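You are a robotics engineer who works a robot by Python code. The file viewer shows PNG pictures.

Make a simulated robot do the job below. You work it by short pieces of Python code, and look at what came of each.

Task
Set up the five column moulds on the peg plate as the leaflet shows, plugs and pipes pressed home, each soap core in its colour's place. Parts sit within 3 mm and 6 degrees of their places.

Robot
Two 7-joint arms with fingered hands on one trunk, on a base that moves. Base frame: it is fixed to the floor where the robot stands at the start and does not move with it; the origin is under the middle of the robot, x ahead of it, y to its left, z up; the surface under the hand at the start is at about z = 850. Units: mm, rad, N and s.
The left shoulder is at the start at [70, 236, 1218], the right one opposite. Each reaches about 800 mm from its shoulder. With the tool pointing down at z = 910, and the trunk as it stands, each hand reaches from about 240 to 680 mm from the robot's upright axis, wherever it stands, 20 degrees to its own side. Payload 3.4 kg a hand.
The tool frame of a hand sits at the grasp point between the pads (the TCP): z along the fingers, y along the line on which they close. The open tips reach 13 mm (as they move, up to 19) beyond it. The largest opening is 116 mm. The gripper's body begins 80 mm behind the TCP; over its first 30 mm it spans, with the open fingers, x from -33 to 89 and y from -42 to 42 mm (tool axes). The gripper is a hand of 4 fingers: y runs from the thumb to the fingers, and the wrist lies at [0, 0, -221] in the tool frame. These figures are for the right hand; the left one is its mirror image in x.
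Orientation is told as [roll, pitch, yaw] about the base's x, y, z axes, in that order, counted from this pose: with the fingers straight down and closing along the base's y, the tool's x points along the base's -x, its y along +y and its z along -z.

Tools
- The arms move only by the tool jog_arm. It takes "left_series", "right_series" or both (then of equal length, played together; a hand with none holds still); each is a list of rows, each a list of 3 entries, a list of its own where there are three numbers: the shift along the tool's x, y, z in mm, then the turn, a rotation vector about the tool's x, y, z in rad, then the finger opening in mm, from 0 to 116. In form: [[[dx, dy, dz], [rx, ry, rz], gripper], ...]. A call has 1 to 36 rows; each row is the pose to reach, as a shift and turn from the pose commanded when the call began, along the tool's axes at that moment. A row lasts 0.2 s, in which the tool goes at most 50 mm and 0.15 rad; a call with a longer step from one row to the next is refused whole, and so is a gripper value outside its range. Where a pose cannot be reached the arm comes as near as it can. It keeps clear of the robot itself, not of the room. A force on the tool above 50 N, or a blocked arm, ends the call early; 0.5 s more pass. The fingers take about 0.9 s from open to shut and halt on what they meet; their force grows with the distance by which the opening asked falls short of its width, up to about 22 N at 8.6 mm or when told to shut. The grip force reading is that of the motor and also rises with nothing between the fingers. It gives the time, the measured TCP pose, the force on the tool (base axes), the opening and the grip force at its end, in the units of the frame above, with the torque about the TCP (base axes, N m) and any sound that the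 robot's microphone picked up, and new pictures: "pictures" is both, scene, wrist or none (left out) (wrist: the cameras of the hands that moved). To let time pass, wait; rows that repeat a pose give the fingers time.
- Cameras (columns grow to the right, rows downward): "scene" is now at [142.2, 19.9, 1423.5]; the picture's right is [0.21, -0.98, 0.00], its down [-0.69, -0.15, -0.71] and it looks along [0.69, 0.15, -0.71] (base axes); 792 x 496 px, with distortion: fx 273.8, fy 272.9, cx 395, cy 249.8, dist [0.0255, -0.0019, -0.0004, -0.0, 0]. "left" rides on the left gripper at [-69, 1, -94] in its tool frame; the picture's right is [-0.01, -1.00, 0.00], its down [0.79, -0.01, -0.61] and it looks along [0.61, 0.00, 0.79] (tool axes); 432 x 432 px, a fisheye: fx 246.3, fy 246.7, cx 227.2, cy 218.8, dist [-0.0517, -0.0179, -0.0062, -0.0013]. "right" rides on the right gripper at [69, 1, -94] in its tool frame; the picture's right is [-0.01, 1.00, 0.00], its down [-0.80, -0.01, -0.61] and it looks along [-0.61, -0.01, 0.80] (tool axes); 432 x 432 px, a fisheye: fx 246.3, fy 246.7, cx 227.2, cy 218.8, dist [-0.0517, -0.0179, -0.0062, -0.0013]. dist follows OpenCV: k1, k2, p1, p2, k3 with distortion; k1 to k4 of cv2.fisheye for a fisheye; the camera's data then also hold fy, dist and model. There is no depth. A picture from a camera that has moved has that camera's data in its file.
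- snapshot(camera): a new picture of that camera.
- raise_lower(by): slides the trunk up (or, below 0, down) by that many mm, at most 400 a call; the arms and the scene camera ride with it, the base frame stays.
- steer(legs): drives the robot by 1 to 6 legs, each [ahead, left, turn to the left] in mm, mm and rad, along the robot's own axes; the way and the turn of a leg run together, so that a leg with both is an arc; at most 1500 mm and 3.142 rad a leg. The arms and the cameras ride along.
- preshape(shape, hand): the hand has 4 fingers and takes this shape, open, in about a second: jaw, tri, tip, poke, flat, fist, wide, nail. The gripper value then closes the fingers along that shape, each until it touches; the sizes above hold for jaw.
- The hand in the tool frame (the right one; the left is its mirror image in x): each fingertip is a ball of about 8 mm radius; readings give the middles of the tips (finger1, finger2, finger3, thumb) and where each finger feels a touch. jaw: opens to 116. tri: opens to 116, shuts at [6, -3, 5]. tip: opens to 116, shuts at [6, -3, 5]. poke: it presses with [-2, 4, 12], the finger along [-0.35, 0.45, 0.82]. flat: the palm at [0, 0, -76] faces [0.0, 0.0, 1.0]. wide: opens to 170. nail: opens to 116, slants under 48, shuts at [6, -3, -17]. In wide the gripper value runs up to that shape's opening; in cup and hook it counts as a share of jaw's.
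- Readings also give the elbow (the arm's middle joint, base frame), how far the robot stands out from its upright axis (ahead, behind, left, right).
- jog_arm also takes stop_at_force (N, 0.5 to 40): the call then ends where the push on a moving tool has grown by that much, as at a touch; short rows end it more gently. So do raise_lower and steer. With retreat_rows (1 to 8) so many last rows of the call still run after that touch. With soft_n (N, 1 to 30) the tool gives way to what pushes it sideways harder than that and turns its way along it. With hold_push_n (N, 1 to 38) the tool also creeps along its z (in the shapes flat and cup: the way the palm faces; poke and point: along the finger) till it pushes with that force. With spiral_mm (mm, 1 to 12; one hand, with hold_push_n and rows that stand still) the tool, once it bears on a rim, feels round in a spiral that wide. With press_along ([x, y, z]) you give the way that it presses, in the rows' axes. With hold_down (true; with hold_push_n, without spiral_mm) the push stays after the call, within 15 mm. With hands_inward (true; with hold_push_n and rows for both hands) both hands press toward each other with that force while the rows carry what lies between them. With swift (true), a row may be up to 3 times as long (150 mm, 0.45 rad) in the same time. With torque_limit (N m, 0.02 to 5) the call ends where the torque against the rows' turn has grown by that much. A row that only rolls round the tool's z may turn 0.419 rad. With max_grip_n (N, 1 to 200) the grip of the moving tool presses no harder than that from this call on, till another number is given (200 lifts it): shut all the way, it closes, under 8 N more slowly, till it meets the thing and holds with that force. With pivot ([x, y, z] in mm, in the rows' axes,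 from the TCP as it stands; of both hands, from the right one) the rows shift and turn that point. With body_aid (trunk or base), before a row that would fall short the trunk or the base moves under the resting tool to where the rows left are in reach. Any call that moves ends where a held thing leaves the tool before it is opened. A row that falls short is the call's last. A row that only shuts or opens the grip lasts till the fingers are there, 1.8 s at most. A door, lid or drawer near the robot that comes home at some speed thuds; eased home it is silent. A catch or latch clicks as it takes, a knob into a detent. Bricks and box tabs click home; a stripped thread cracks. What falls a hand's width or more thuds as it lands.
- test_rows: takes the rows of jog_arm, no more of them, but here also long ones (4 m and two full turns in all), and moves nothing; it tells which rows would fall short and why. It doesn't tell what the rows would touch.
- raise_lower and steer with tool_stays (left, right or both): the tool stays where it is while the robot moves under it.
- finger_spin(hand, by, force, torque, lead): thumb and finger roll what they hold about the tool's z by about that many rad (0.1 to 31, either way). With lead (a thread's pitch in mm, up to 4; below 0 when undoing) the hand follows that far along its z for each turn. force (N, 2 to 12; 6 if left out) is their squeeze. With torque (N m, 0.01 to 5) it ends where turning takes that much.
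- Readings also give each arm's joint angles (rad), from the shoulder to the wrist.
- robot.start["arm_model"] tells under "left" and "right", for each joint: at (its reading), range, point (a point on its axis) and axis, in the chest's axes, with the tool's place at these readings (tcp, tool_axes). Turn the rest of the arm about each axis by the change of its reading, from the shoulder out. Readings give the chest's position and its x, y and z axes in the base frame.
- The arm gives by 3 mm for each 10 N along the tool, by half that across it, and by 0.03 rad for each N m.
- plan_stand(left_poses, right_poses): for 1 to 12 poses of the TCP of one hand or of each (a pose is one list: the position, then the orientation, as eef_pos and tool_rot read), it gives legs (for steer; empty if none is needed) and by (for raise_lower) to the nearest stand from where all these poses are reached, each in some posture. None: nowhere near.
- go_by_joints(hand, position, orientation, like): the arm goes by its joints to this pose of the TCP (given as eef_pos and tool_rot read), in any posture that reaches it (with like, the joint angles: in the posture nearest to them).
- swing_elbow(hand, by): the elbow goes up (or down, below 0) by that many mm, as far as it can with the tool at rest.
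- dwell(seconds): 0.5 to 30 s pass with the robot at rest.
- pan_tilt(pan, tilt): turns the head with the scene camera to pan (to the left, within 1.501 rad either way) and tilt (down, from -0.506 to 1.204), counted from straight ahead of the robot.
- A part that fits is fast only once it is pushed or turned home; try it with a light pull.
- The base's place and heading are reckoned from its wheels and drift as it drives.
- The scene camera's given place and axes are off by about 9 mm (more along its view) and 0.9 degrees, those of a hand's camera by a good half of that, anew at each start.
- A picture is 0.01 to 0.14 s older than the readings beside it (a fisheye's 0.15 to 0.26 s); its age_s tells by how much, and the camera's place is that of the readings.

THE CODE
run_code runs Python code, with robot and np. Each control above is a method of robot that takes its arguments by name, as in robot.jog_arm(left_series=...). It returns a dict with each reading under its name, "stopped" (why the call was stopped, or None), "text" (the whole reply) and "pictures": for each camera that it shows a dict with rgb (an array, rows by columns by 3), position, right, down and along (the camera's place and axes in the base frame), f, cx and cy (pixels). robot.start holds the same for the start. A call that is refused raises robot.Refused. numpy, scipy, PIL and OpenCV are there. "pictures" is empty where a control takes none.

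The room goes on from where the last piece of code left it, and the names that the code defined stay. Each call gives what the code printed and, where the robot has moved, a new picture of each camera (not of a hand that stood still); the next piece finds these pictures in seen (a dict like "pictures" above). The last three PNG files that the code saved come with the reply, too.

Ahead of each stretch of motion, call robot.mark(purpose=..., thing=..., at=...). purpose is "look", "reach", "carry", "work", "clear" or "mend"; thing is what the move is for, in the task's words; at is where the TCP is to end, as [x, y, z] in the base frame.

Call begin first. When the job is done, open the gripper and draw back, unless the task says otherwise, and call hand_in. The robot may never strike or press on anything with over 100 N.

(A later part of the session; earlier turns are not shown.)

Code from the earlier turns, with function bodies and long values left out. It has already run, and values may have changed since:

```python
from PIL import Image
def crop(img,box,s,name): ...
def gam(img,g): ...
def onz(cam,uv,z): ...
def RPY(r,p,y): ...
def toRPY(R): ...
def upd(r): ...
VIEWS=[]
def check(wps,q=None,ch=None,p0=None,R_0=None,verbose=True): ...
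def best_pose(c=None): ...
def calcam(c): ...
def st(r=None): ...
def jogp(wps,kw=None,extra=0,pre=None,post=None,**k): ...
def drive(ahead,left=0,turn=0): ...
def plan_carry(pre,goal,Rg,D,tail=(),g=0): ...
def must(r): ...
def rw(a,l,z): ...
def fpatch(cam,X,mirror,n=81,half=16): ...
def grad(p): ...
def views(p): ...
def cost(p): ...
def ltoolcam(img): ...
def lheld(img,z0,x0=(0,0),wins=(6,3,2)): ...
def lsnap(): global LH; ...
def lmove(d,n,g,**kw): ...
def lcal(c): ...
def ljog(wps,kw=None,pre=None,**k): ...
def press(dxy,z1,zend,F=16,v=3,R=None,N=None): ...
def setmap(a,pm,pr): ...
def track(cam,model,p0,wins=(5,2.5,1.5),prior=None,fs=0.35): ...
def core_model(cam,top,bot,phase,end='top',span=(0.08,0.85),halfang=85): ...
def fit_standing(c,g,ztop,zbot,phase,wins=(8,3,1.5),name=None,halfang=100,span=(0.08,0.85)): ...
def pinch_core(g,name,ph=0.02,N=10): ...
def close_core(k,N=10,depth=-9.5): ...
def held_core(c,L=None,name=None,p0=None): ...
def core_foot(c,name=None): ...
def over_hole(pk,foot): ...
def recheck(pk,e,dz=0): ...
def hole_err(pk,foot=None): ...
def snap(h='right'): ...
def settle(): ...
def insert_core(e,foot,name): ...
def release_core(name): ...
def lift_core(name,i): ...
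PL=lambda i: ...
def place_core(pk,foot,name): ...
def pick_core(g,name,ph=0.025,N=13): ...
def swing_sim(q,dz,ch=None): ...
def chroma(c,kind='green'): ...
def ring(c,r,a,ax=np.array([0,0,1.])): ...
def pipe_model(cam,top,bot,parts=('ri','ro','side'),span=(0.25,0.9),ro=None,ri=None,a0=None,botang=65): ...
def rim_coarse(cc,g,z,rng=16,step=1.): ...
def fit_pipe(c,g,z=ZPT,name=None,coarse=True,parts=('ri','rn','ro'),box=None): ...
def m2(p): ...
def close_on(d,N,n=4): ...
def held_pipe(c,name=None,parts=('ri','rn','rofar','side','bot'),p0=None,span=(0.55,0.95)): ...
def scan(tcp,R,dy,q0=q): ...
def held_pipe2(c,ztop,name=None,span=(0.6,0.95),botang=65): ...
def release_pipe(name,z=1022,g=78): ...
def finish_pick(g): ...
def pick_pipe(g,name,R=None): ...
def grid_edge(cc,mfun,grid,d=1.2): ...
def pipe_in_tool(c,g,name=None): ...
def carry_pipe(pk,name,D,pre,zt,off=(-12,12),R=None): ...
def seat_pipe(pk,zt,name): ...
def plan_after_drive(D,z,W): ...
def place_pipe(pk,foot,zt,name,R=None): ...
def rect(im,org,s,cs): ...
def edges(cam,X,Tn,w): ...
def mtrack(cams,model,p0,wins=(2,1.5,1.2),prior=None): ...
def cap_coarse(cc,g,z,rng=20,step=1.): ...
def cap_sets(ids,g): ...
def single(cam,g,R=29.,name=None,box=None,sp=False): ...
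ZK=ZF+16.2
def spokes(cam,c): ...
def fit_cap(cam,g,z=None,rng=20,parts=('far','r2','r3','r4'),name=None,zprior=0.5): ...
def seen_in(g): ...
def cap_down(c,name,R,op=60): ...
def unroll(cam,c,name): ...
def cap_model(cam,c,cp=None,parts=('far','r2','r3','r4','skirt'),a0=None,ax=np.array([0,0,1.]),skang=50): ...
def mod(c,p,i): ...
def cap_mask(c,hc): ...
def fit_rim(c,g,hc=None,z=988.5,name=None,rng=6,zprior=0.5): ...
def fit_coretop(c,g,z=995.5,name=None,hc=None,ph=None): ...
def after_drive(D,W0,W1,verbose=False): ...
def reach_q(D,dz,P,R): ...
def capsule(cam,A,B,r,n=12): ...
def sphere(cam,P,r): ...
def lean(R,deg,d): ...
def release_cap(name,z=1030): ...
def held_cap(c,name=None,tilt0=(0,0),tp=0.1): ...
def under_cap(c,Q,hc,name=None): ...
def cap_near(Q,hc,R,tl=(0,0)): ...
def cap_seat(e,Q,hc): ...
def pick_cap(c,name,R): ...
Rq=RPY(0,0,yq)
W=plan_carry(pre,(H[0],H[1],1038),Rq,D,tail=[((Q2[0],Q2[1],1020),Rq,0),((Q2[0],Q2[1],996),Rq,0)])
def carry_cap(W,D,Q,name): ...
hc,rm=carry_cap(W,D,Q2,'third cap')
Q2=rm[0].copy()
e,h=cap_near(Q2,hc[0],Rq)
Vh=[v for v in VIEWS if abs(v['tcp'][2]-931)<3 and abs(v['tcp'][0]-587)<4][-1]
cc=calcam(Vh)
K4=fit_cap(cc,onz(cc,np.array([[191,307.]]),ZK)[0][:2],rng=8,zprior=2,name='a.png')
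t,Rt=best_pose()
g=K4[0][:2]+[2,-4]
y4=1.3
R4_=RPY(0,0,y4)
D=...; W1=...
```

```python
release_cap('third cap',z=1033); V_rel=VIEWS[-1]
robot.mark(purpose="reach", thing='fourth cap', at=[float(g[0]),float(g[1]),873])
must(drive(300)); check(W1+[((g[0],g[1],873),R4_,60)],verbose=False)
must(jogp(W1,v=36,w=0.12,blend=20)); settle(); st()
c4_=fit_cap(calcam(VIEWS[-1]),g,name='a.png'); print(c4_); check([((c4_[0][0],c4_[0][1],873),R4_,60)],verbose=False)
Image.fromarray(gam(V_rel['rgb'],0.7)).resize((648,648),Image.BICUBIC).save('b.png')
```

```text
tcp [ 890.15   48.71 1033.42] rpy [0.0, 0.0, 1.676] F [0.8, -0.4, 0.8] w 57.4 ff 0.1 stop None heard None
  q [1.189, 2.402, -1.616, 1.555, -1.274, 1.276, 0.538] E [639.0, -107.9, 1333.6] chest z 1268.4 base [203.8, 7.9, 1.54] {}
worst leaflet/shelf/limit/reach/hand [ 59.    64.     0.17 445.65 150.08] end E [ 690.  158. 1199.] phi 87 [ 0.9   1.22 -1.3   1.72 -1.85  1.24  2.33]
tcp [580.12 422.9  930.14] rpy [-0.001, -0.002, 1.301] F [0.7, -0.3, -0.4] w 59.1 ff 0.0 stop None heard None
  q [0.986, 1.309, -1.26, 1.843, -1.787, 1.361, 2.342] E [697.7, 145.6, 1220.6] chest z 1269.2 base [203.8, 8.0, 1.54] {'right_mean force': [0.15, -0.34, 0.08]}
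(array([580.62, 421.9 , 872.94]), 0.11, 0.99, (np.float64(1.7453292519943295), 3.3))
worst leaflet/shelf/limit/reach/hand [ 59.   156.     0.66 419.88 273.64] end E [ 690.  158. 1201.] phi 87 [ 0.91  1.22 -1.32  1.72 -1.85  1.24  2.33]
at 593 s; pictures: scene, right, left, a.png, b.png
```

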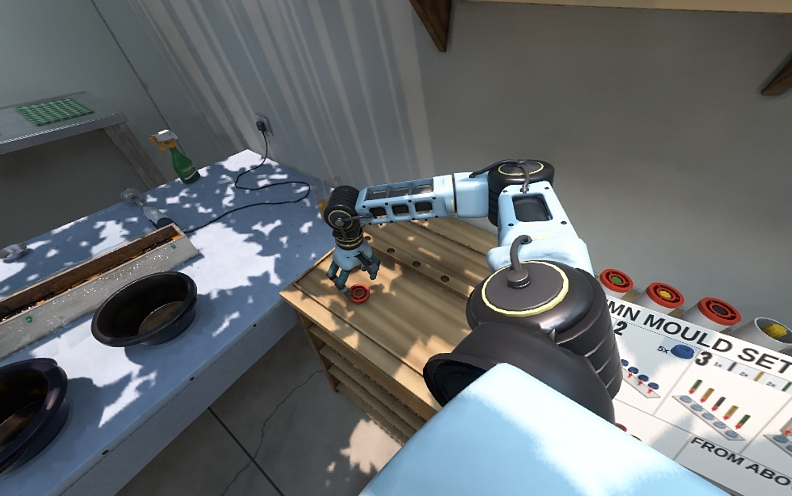

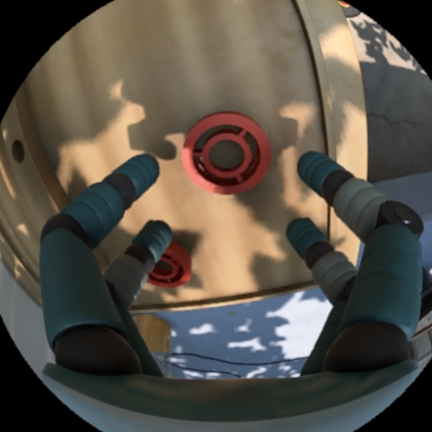

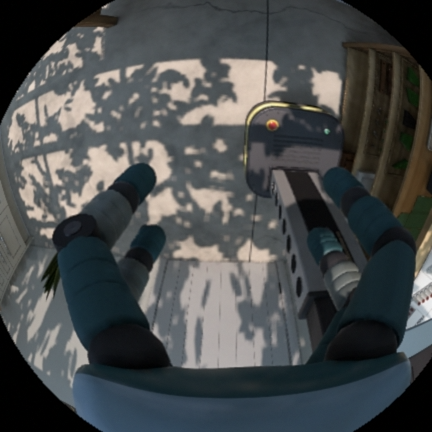

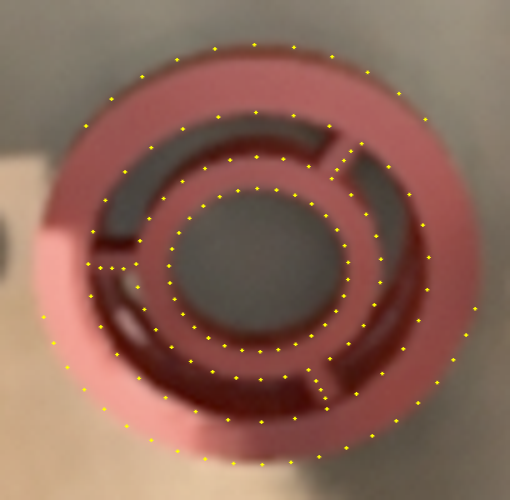

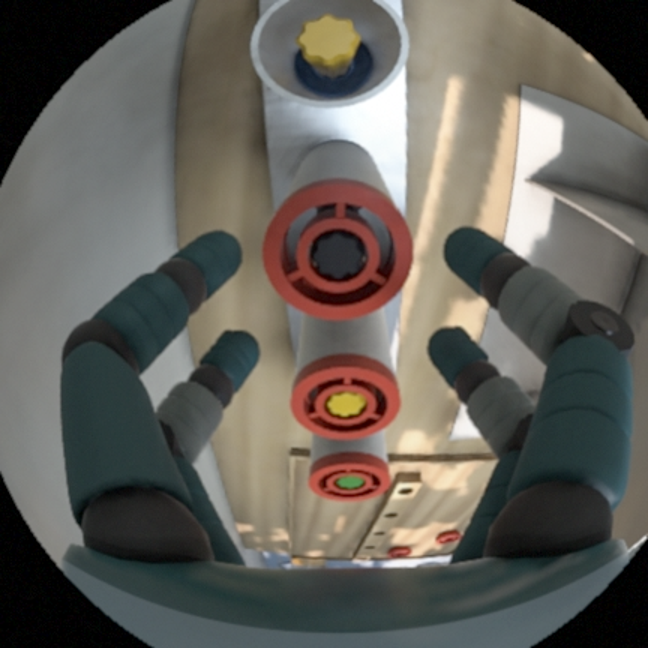

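```python
K5=fit_cap(calcam(VIEWS[-1]),onz(calcam(VIEWS[-1]),np.array([[166,267.]]),ZK)[0][:2],rng=8,zprior=2); print('last cap',K5)
h,k=pick_cap(c4_[0],'fourth cap',R4_)
t,Rt=best_pose(); print('spoke in tool',h[4][0],(np.degrees(k[3][0])-np.degrees(toRPY(Rt)[2]))%120)
yq=np.radians((37.3-h[4][0]-40)%120+40); print(yq); Rq=RPY(0,0,yq); Q3=np.array([895.5,-338.]); H=Q3+30*np.array([-0.45,0.9]); D=-395
pre=[((t[0],t[1],915),Rt,0),((t[0]+25,t[1]-15,955),None,0),((760,270,1020),RPY(0,0,(yq*0.7+y4*0.3)),0)]
W=plan_carry(pre,(H[0],H[1],1038),Rq,D,tail=[((Q3[0],Q3[1],1020),Rq,0),((Q3[0],Q3[1],996),Rq,0)]); print(np.round(W[-1][0]))
```

```text
last cap (array([671.75, 511.79, 870.28]), 0.18, 0.77, (np.float64(1.5707963267948966), 2.7))
tcp [582.53 421.   873.33] rpy [-0.001, 0.0, 1.301] F [0.3, 0.7, 0.3] w 59.1 ff 0.0 stop None heard None
  q [0.895, 1.244, -1.306, 1.745, -1.854, 1.237, 2.33] E [691.4, 154.8, 1205.0] chest z 1269.2 base [203.8, 8.0, 1.54] {'right_mean force': [0.15, -0.14, 0.25]}
(array([581.89, 421.58, 874.1 ]), 0.12, 1.0, (np.float64(1.7453292519943295), 2.9)) in tool [-0.39  0.78 -0.77]
tcp [582.53 421.   873.38] rpy [-0.001, 0.0, 1.3] F [0.6, 0.3, -0.7] w 40.0 ff 10.3 stop None heard None
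  q [0.895, 1.244, -1.306, 1.745, -1.854, 1.237, 2.33] E [691.4, 154.8, 1205.0] chest z 1269.2 base [203.8, 8.0, 1.54] {'right_mean force': [-0.01, -0.19, 0.09]}
[[18.5, 28.3, 3.7], [-19.2, 27.7, 4.9], [-18.9, -26.6, 4.4], [18.6, -26.8, 3.4]] [[14.9, 24.1, 3.9], [-15.4, 23.6, 3.7], [-15.6, -22.3, 3.6], [16.8, -21.8, 4.1]]
(array([-0.08, -0.01, -1.4 ]), array([ 0.6, -0.3]), 0.1, 0.99, (np.float64(26.0), 3.1))
spoke in tool 26.0 25.515177395935922
2.291617307868555
worst leaflet/shelf/limit/reach/hand [ 60.    62.     0.25 455.45 160.83] end E [ 655.  -89. 1337.] phi 66 [ 1.14  2.31 -1.56  1.54 -1.26  1.28 -0.  ]
drive clearance [132.    66.   137.13]
worst leaflet/shelf/limit/reach/hand [118.    83.     0.25 471.49 143.04] end E [ 648. -483. 1321.] phi 63 [ 1.2   2.28 -1.71  1.44 -1.26  1.19 -0.1 ]
[ 894.   84. 1038.]
at 597 s; pictures: scene, right, a.png, b.png
```

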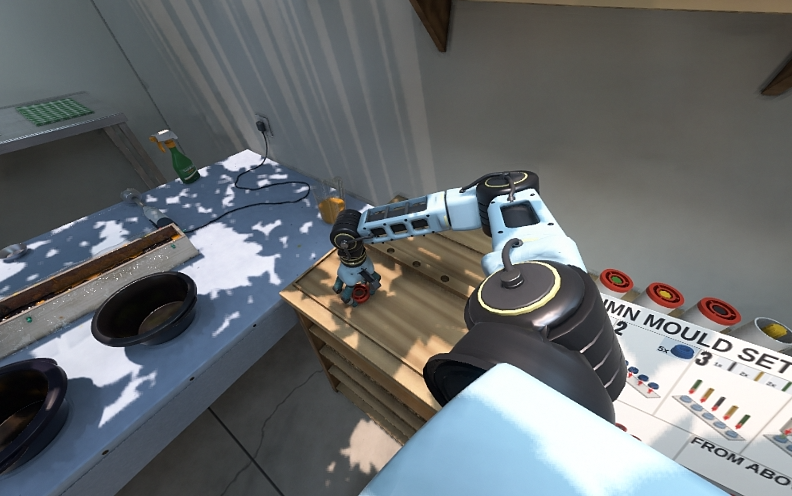

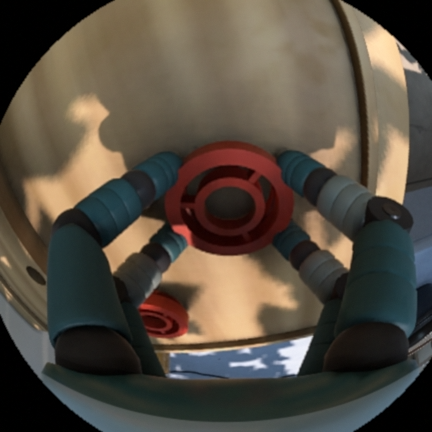

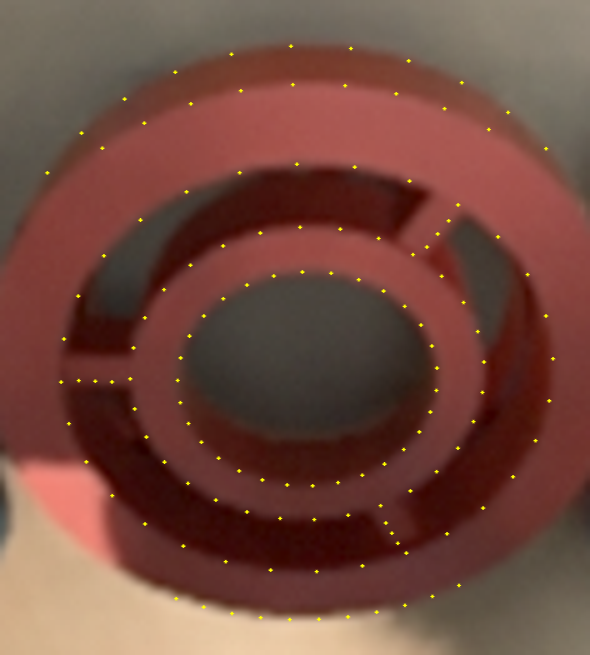

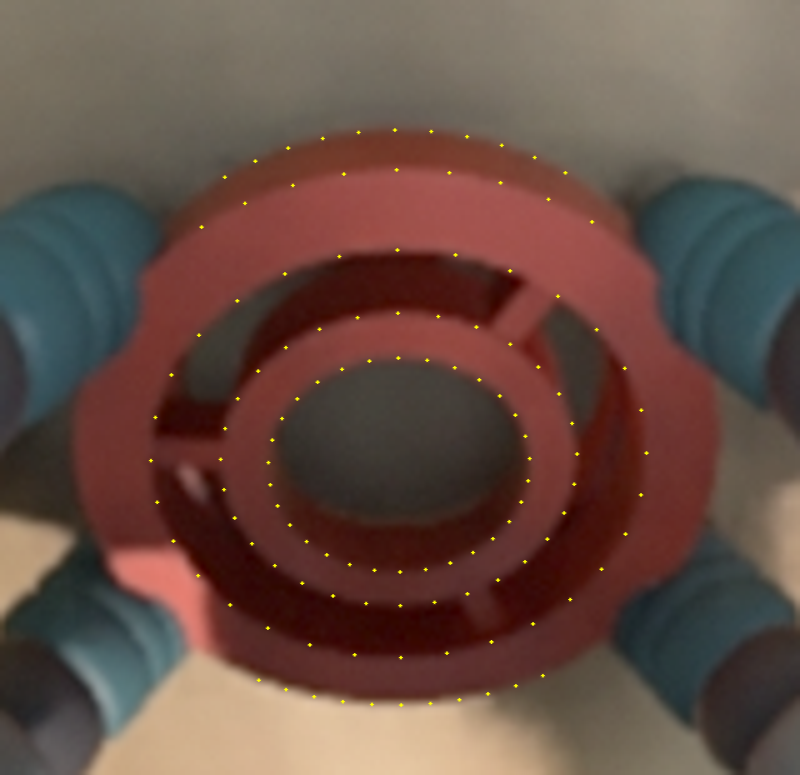

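```python
hc,rm=carry_cap(W,D,Q3,'fourth cap')
```

```text
tcp [ 878.42 -287.64 1039.14] rpy [0.001, -0.004, 2.286] F [0.3, 1.5, -0.6] w 39.9 ff 10.4 stop None heard None
  q [1.133, 2.323, -1.557, 1.541, -1.25, 1.278, -0.007] E [638.5, -459.9, 1340.6] chest z 1270.0 base [188.2, -360.0, 1.538] {}
tcp [ 878.41 -287.5  1039.13] rpy [0.001, -0.004, 2.286] F [0.1, 0.0, -0.8] w 39.9 ff 10.0 stop None heard None
  q [1.133, 2.323, -1.557, 1.541, -1.25, 1.278, -0.007] E [638.5, -459.9, 1340.6] chest z 1270.0 base [188.2, -360.0, 1.538] {'right_mean force': [-0.04, -0.06, 0.28]}
(array([-0.19, -0.15, -1.25]), array([ 0.3, -0.1]), 0.13, 0.94, (np.float64(26.0), 3.3))
(array([ 890.93, -341.37,  989.17]), 0.19, 0.95, 144)
(array([ 891.4 , -341.26,   -0.68]), 0.07, 0.8, 20)
at 606 s; pictures: scene, right, left, c.png
```

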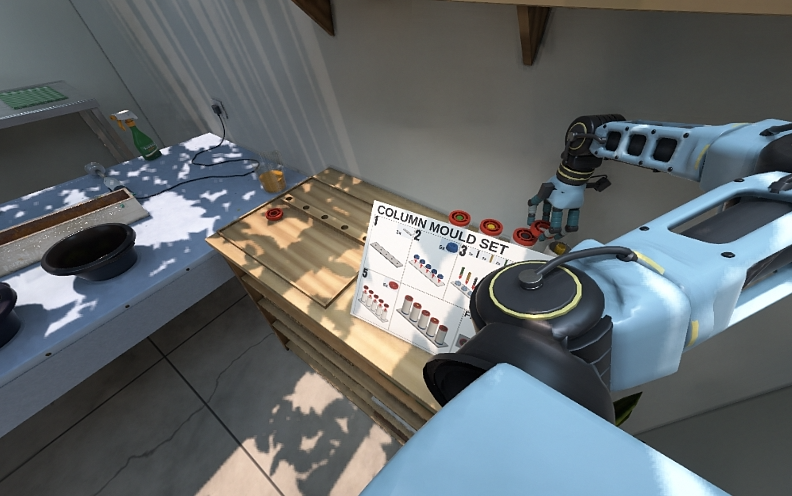

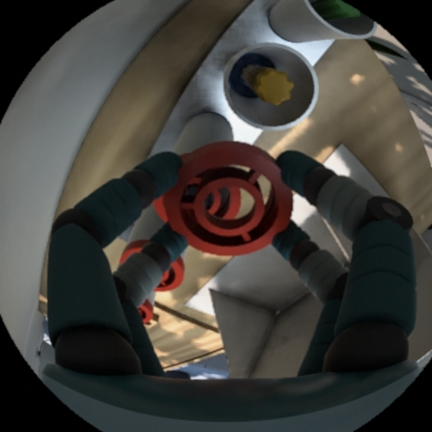

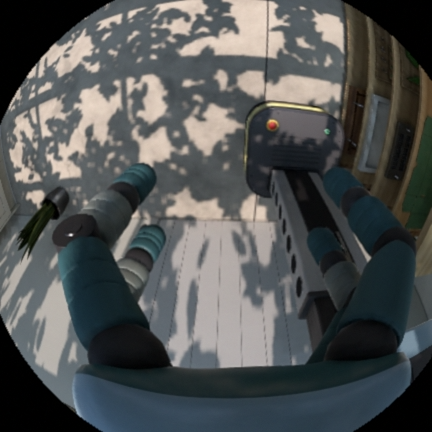

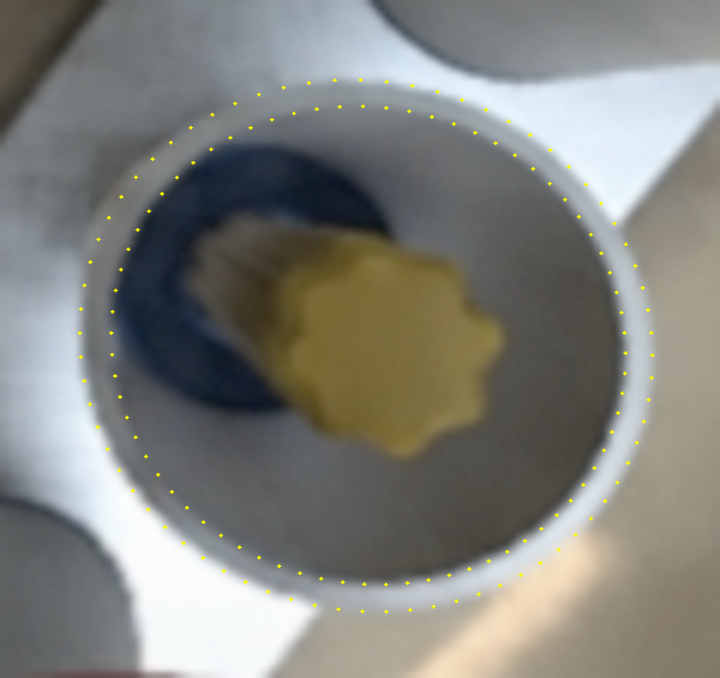

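```python
Q3=rm[0].copy(); qq=check([((Q3[0],Q3[1],1021),Rq,0),((Q3[0],Q3[1],996),Rq,0)],verbose=True)
if qq[1]<2.48:
    e,h=cap_near(Q3,hc[0],Rq)
    if np.linalg.norm(e)<3: dz=cap_seat(e+[0.2,0],Q3,h); print(held_cap(VIEWS[-1]))
```

```text
[ 890. -336. 1016.] E [ 634. -473. 1331.] phi 64 [126, 92] 153 [ 1.19  2.36 -1.68  1.48 -1.25  1.22 -0.13]
[ 891. -341.  996.] E [ 637. -472. 1324.] phi 62 [115, 100] 163 [ 1.21  2.34 -1.74  1.46 -1.26  1.18 -0.15]
worst leaflet/shelf/limit/reach/hand [115.    81.     0.21 468.79 137.76] end E [ 637. -472. 1324.] phi 62 [ 1.21  2.34 -1.74  1.46 -1.26  1.18 -0.15]
tcp [ 891.85 -340.09 1009.96] rpy [0.004, 0.002, 2.294] F [-0.6, 0.3, -0.6] w 40.0 ff 9.7 stop None heard None
  q [1.183, 2.351, -1.705, 1.452, -1.236, 1.208, -0.166] E [633.1, -469.5, 1332.4] chest z 1270.0 base [188.2, -360.0, 1.538] {'right_mean force': [-0.35, 0.52, -0.19]}
(array([-0.08, -0.27, -1.55]), array([ 0.8, -0.5]), 0.19, 0.98, (np.float64(26.0), 3.4))
pipe [ 890.86 -340.05] 0.21 1.0 spigot [ 892.   -339.85  995.01] err [-1.14 -0.2 ] by hover [-1.08 -1.52] in tool [-0.6   0.99]
tcp [ 890.8  -341.81  996.31] rpy [0.003, 0.003, 2.294] F [0.4, 0.6, 2.8] w 40.3 ff 10.1 stop stopped in row 10 (right hand): the force on the tool changed by as mu heard pop
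  q [1.192, 2.344, -1.745, 1.456, -1.237, 1.171, -0.166] E [634.2, -467.1, 1327.4] chest z 1270.0 base [188.2, -360.0, 1.538] {}
above seat -0.5199017747236212
(array([-0.14, -0.45, -1.75]), array([ 0.1, -0.3]), 0.11, 0.99, (np.float64(26.0), 3.4))
at 611 s; pictures: scene, right, a.png, b.png
```

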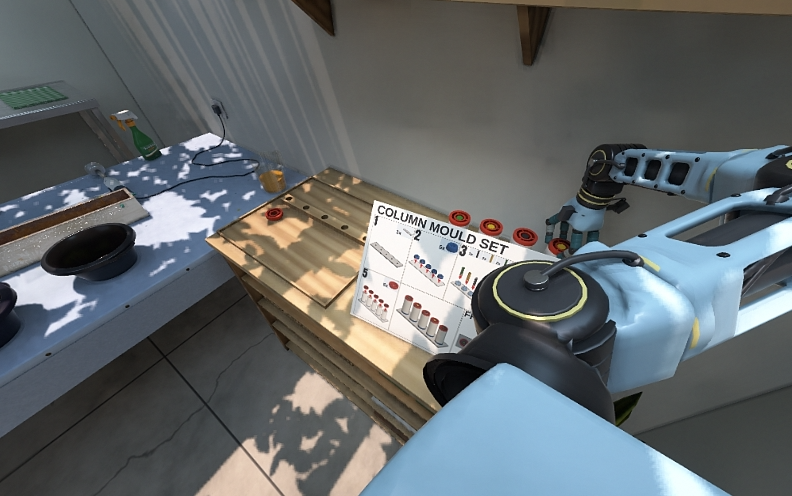

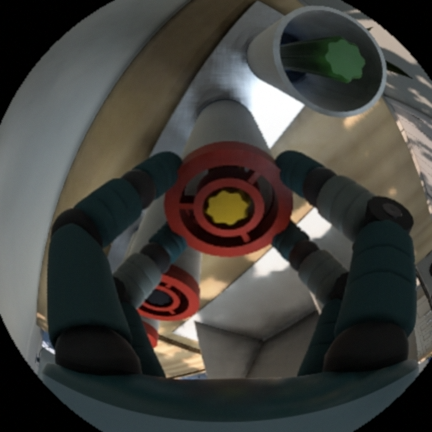

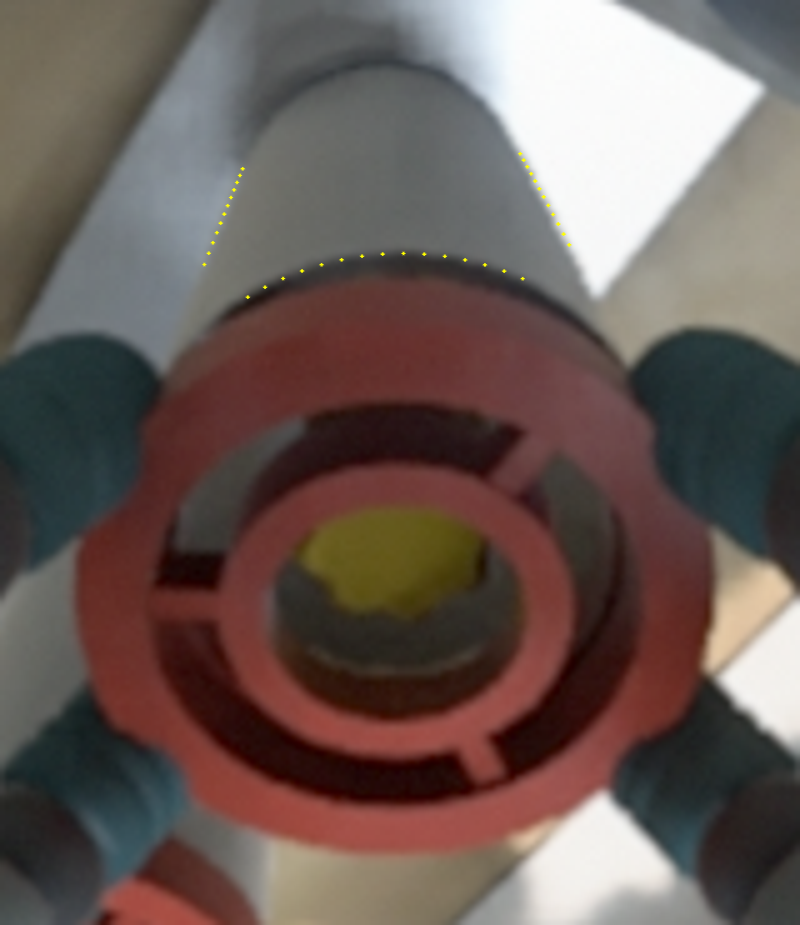

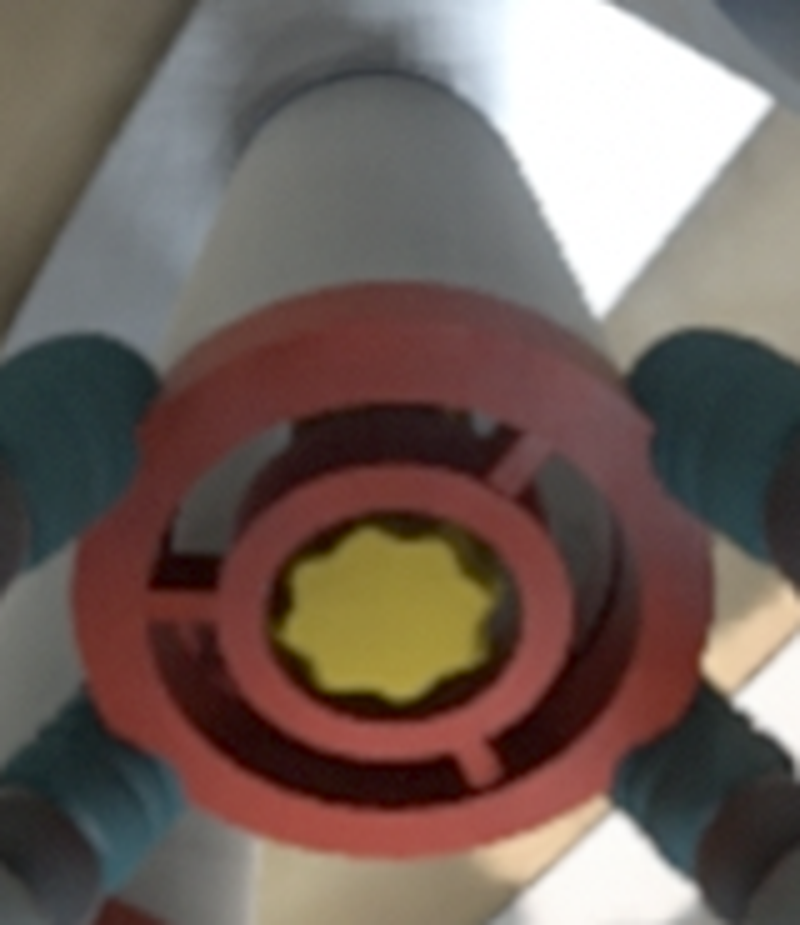

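```python
t,Rt=best_pose(); robot.mark(purpose="mend", thing='fourth pipe', at=[float(t[0]),float(t[1]),float(t[2]-1)])
r=press([0,0],t[2]-1,t[2]-11,F=14,v=1.5,N=20); print(r['stopped'],r.get('heard'),r['right_moment']); print(held_cap(VIEWS[-1]))
crop(gam(VIEWS[-1]['rgb'],0.7),(150,85,310,270),5,'b.png')
```

```text
tcp [ 891.45 -340.99  996.12] rpy [0.002, 0.004, 2.294] F [1.1, 0.3, 4.6] w 39.7 ff 19.3 stop stopped in row 7 (right hand): the force on the tool changed by as muc heard snap
  q [1.187, 2.339, -1.745, 1.45, -1.232, 1.168, -0.168] E [634.3, -466.7, 1328.5] chest z 1268.7 base [188.2, -360.0, 1.538] {}
stopped in row 7 (right hand): the force on the tool changed by as much as was asked; the commanded pose now lies on the row's line, as far along as the tool got snap [0.05, -0.07, -0.03]
(array([-0.08, -0.53, -2.09]), array([ 0.1, -0.3]), 0.11, 0.98, (np.float64(24.0), 3.4))
at 613 s; pictures: scene, b.png
```

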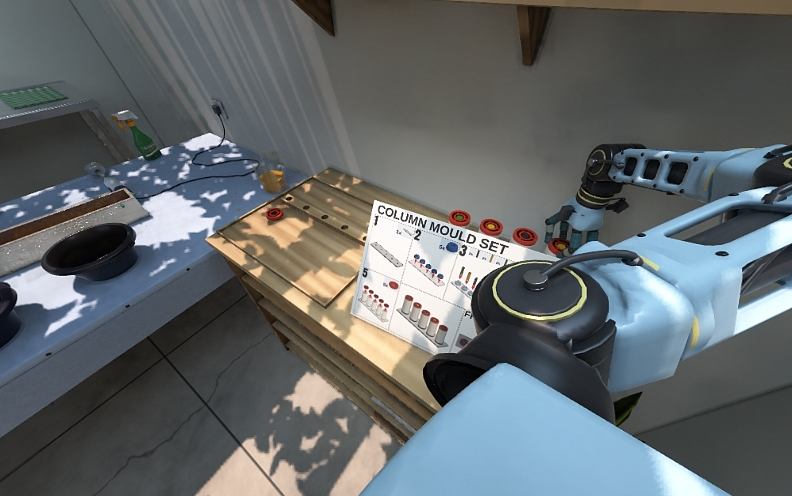

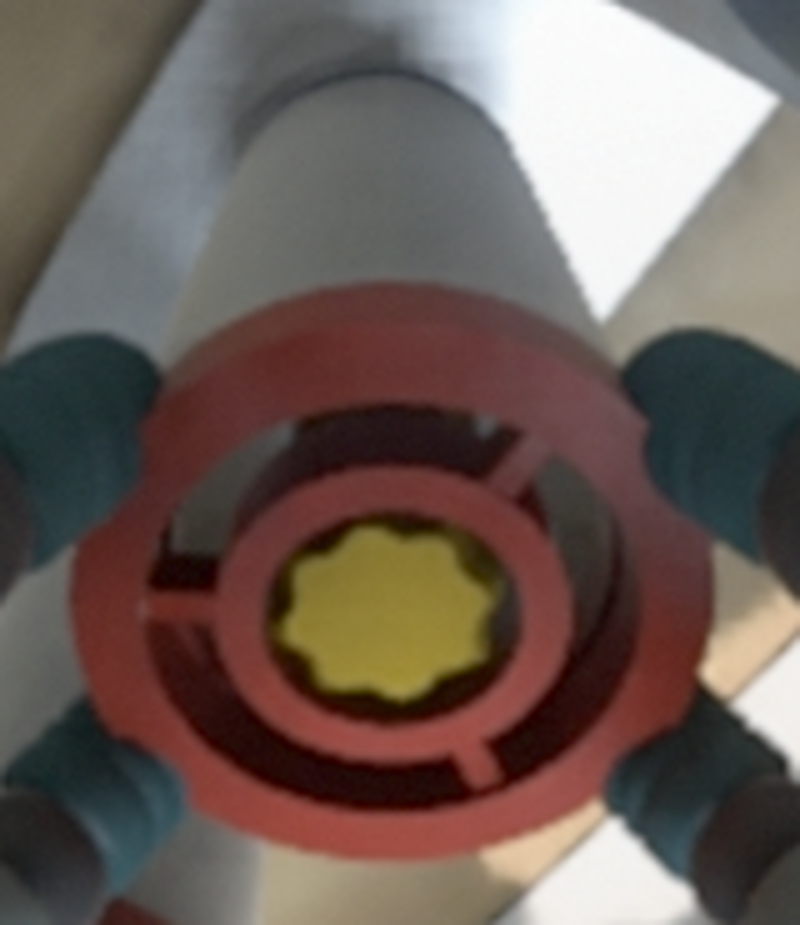

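```python
SOUNDS=[]; _upd0=upd
def upd(r):
    if r.get('heard'): SOUNDS.append((r.get('clock'),r['heard'])); print('HEARD',r['heard'])
    return _upd0(r)
t,Rt=best_pose(); g=np.array([672.,507.]); y5=2.55; R5_=RPY(0,0,y5)
for D in (390,430,470):
    W1=[((800,350,1015),RPY(0,0,2.45),60),((g[0]+18,g[1]-20,955),R5_,60),((g[0],g[1],930),R5_,60)]
    after_drive(D,[((t[0],t[1],1034),Rt,58)],W1+[((g[0],g[1],873),R5_,60)])
```

```text
worst leaflet/shelf/limit/reach/hand [122.    81.     0.19 468.42 148.12] end E [ 630. -473. 1341.] phi 63 [ 1.14  2.38 -1.63  1.47 -1.22  1.25 -0.16]
drive 390 [135  64]
worst leaflet/shelf/limit/reach/hand [ 81.    63.     0.2  511.9  189.46] end E [ 666.  216. 1184.] phi 91 [ 0.96  1.04 -1.22  1.18 -1.78  1.29  0.67]
worst leaflet/shelf/limit/reach/hand [122.    81.     0.19 468.42 148.12] end E [ 630. -473. 1341.] phi 63 [ 1.14  2.38 -1.63  1.47 -1.22  1.25 -0.16]
drive 430 [135  64]
worst leaflet/shelf/limit/reach/hand [101.    63.     0.19 478.93 198.02] end E [ 688.  221. 1199.] phi 86 [ 0.91  1.2  -1.25  1.4  -1.75  1.23  0.75]
worst leaflet/shelf/limit/reach/hand [122.    81.     0.19 468.42 148.12] end E [ 630. -473. 1341.] phi 63 [ 1.14  2.38 -1.63  1.47 -1.22  1.25 -0.16]
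drive 470 [135  64]
worst leaflet/shelf/limit/reach/hand [121.    62.     0.19 461.81 208.74] end E [ 704.  230. 1218.] phi 80 [ 0.88  1.34 -1.3   1.58 -1.73  1.17  0.81]
at 613 s; pictures: none, as the robot has not moved
```

```python
release_cap('fourth cap',z=1033); st(); V_rel=VIEWS[-1]
robot.mark(purpose="reach", thing='fifth cap', at=[float(g[0]),float(g[1]),873])
must(drive(415)); check(W1+[((g[0],g[1],873),R5_,60)],verbose=False)
must(jogp(W1,v=36,w=0.12,blend=20)); settle(); st()
c5_=fit_cap(calcam(VIEWS[-1]),g,name='a.png'); print(c5_); check([((c5_[0][0],c5_[0][1],873),R5_,60)],verbose=False)
Image.fromarray(gam(V_rel['rgb'],0.7)).resize((648,648),Image.BICUBIC).save('b.png'); print(SOUNDS)
```

```text
tcp [ 890.43 -340.03 1030.61] rpy [0.003, 0.002, 2.294] F [0.5, -0.1, 0.0] w 58.3 ff 0.0 stop None heard None
  q [1.136, 2.381, -1.648, 1.473, -1.21, 1.239, -0.168] E [629.0, -472.1, 1340.8] chest z 1269.5 base [188.2, -360.0, 1.538] {}
tcp [ 903.92   66.66 1031.58] rpy [0.003, 0.003, 2.294] F [-0.4, 0.5, 0.6] w 58.3 ff 0.0 stop None heard None
  q [1.136, 2.381, -1.646, 1.471, -1.208, 1.241, -0.168] E [641.9, -61.8, 1343.1] chest z 1269.5 base [201.0, 45.1, 1.538] {}
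worst leaflet/shelf/limit/reach/hand [ 89.    61.     0.2  498.7  192.44] end E [ 676.  217. 1189.] phi 89 [ 0.93  1.11 -1.22  1.27 -1.77  1.27  0.7 ]
tcp [670.79 507.47 930.19] rpy [0.0, 0.006, 2.549] F [0.9, 0.1, -0.3] w 59.4 ff 0.1 stop None heard None
  q [1.0, 1.211, -1.187, 1.428, -1.745, 1.389, 0.754] E [685.8, 209.0, 1212.1] chest z 1270.2 base [201.1, 45.1, 1.538] {'right_mean force': [0.13, -0.42, -0.07]}
(array([670.9 , 507.88, 873.26]), 0.11, 0.99, (np.float64(1.5009831567151235), 3.7))
worst leaflet/shelf/limit/reach/hand [104.   168.     0.64 495.77 398.66] end E [ 678.  219. 1191.] phi 89 [ 0.93  1.12 -1.23  1.29 -1.77  1.26  0.71]
[]
at 623 s; pictures: scene, right, left, a.png, b.png
```

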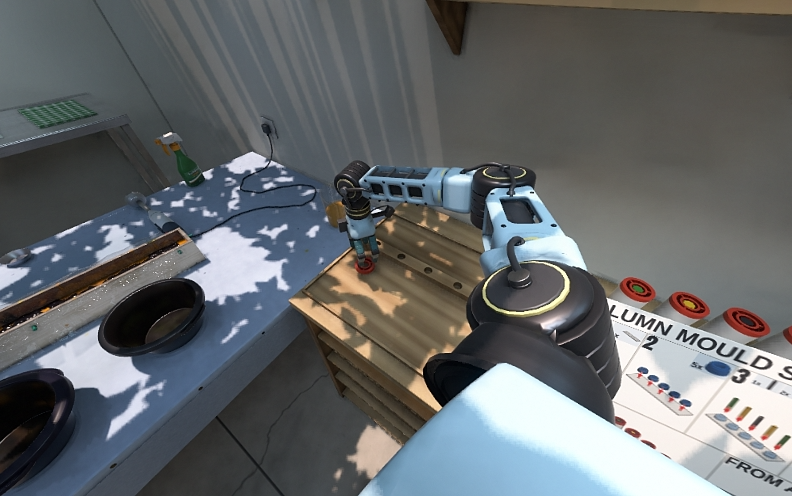

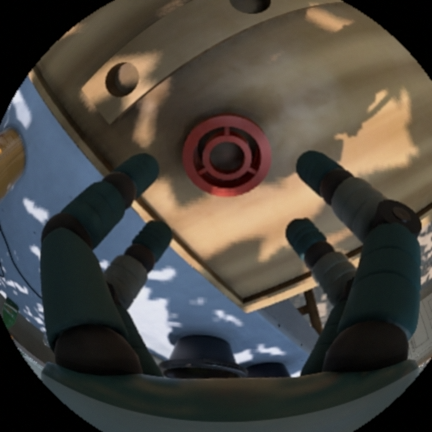

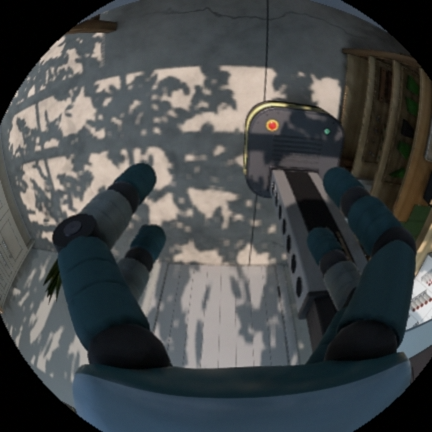

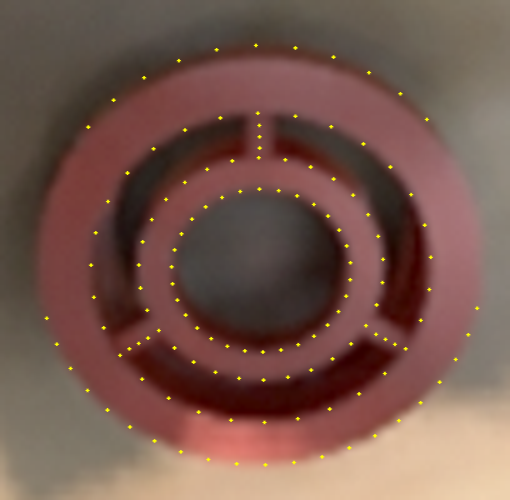

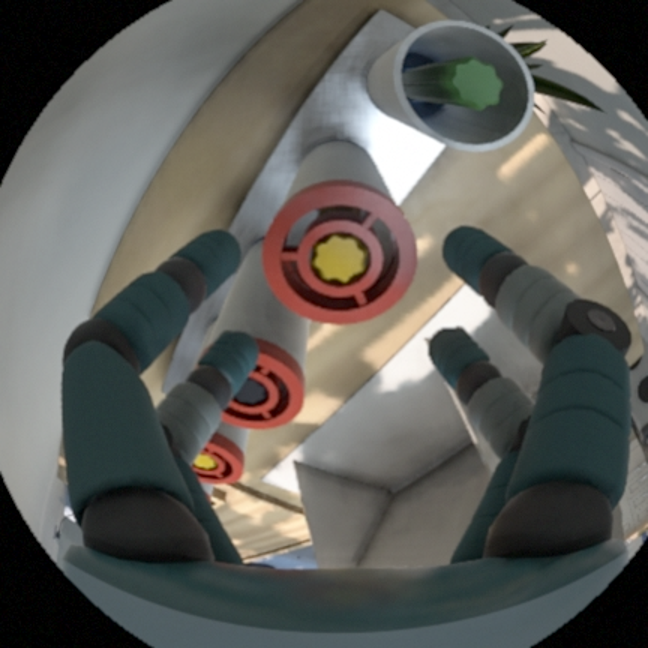

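```python
h,k=pick_cap(c5_[0],'fifth cap',R5_)
t,Rt=best_pose(); print('spoke in tool',h[4][0],(np.degrees(k[3][0])-np.degrees(toRPY(Rt)[2]))%120)
yq=np.radians((36.8-h[4][0]-40)%120+40); print(yq); Rq=RPY(0,0,yq); Q4=np.array([901.,-426.]); H=Q4+np.array([-10,25]); D=-525
pre=[((t[0],t[1],915),Rt,0),((t[0]+20,t[1]-25,955),None,0),((810,310,1020),RPY(0,0,(yq*0.7+y5*0.3)),0)]
W=plan_carry(pre,(H[0],H[1],1038),Rq,D,tail=[((Q4[0],Q4[1],1020),Rq,0),((Q4[0],Q4[1],996),Rq,0)]); print(np.round(W[-1][0]))
```

```text
tcp [670.84 508.93 871.39] rpy [-0.003, -0.003, 2.551] F [-0.8, 0.1, -0.7] w 59.4 ff 0.1 stop None heard None
  q [0.915, 1.134, -1.216, 1.309, -1.768, 1.257, 0.717] E [678.7, 215.1, 1190.2] chest z 1270.2 base [201.1, 45.1, 1.538] {'right_mean force': [0.02, 0.42, -0.2]}
(array([670.5 , 508.02, 873.65]), 0.11, 0.98, (np.float64(1.5009831567151235), 2.9)) in tool [ 0.21  0.94 -2.26]
tcp [670.32 508.43 872.75] rpy [-0.003, -0.003, 2.55] F [0.3, -0.6, 1.0] w 41.7 ff 9.4 stop None heard None
  q [0.916, 1.136, -1.216, 1.314, -1.768, 1.26, 0.719] E [674.8, 217.1, 1193.2] chest z 1270.2 base [201.1, 45.1, 1.538] {'right_mean force': [0.23, 0.27, -0.03]}
[[18.5, 29.0, 4.0], [-18.6, 26.6, 4.0], [-18.6, -27.0, 4.0], [18.5, -28.3, 3.9]] [[15.0, 24.9, 3.6], [-16.1, 21.9, 4.5], [-14.9, -24.1, 4.0], [17.7, -23.7, 4.4]]
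(array([ 0.94, -0.68, -2.21]), array([ 0.5, -0.2]), 0.1, 0.98, (np.float64(58.0), 2.9))
spoke in tool 58.0 59.86715483465031
1.7243853009703975
worst leaflet/shelf/limit/reach/hand [ 91.    58.     0.3  491.57 203.4 ] end E [ 663.  -34. 1348.] phi 61 [ 1.04  2.27 -1.55  1.46 -1.18  1.24  0.51]
drive clearance [140.    59.   134.92]
worst leaflet/shelf/limit/reach/hand [145.    75.     0.3  481.81 146.99] end E [ 651. -558. 1332.] phi 58 [ 1.11  2.23 -1.7   1.38 -1.17  1.15  0.43]
[ 908.  124. 1038.]
at 628 s; pictures: scene, right, a.png, b.png
```

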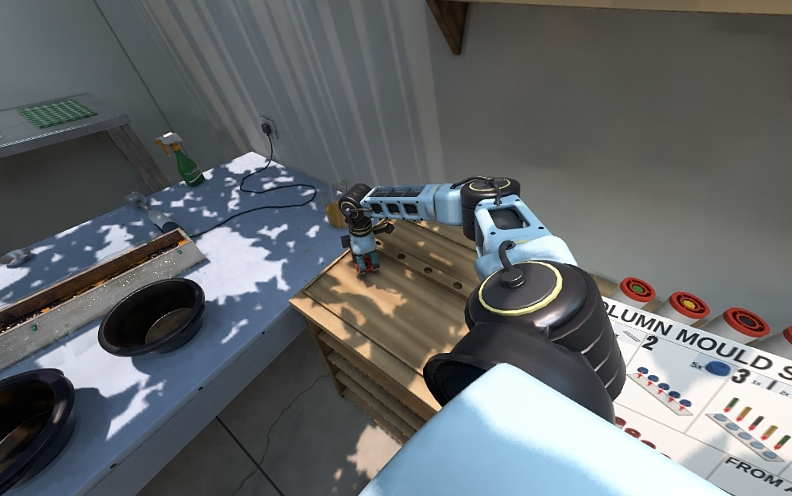

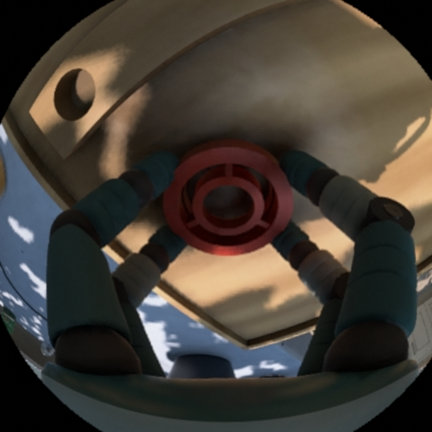

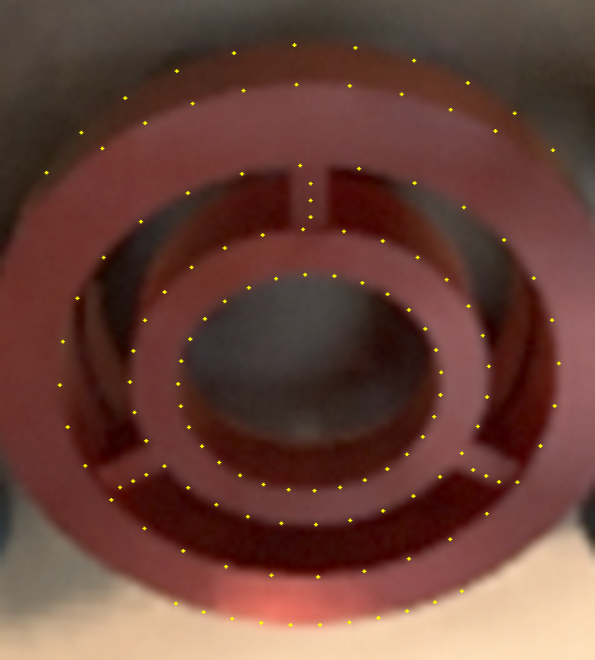

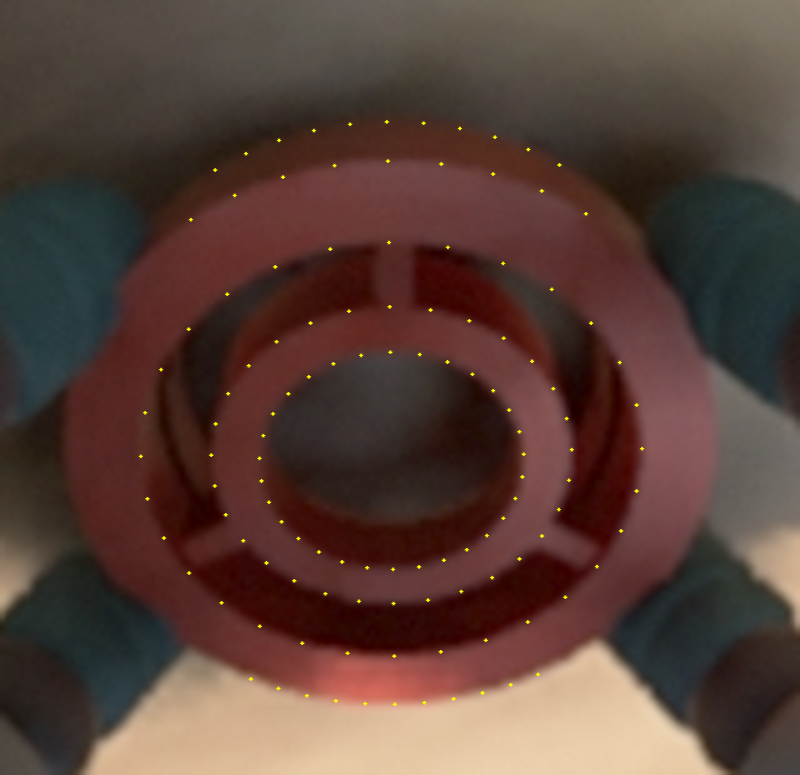

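```python
hc,rm=carry_cap(W,D,Q4,'fifth cap')
Q4=rm[0].copy(); qq=check([((Q4[0],Q4[1],1021),Rq,0),((Q4[0],Q4[1],996),Rq,0)],verbose=False)
if qq[1]<2.45 and rm[2]>0.8: e,h=cap_near(Q4,hc[0],Rq)
```

```text
tcp [ 894.76 -393.3  1037.96] rpy [0.005, 0.0, 1.731] F [0.2, -0.1, -0.3] w 40.9 ff 9.9 stop None heard None
  q [1.038, 2.265, -1.55, 1.435, -1.164, 1.243, 0.485] E [643.9, -547.1, 1347.9] chest z 1270.1 base [185.6, -472.1, 1.537] {}
tcp [ 894.81 -393.1  1037.95] rpy [0.005, 0.0, 1.731] F [0.2, 0.4, -0.2] w 40.9 ff 9.9 stop None heard None
  q [1.038, 2.265, -1.55, 1.435, -1.164, 1.243, 0.485] E [643.9, -547.1, 1347.9] chest z 1270.1 base [185.6, -472.1, 1.537] {'right_mean force': [0.05, 0.0, -0.44]}
(array([ 0.67, -0.67, -1.85]), array([ 0.3, -0.2]), 0.2, 0.93, (np.float64(58.0), 3.3))
(array([ 902.97, -426.71,  989.19]), 0.1, 0.98, 109)
(array([ 903.39, -427.42,   -0.67]), 0.26, 0.9, 20)
worst leaflet/shelf/limit/reach/hand [146.    73.     0.3  482.25 146.12] end E [ 651. -554. 1332.] phi 57 [ 1.1   2.24 -1.71  1.38 -1.16  1.14  0.41]
tcp [ 902.35 -427.29 1008.33] rpy [-0.001, -0.0, 1.724] F [-0.1, 0.6, -0.4] w 40.7 ff 10.8 stop None heard None
  q [1.084, 2.271, -1.684, 1.389, -1.147, 1.164, 0.4] E [646.2, -554.0, 1335.6] chest z 1270.1 base [185.6, -472.1, 1.537] {'right_mean force': [0.3, 0.17, 0.04]}
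(array([ 0.62, -0.8 , -1.87]), array([ 0.5, -0.5]), 0.18, 0.96, (np.float64(58.0), 3.7))
pipe [ 903.16 -427.27] 0.1 1.0 spigot [ 903.24 -427.79  993.7 ] err [-0.08  0.51] by hover [-0.26  1.08] in tool [-0.52  0.  ]
at 640 s; pictures: scene, right, left, c.png, a.png
```

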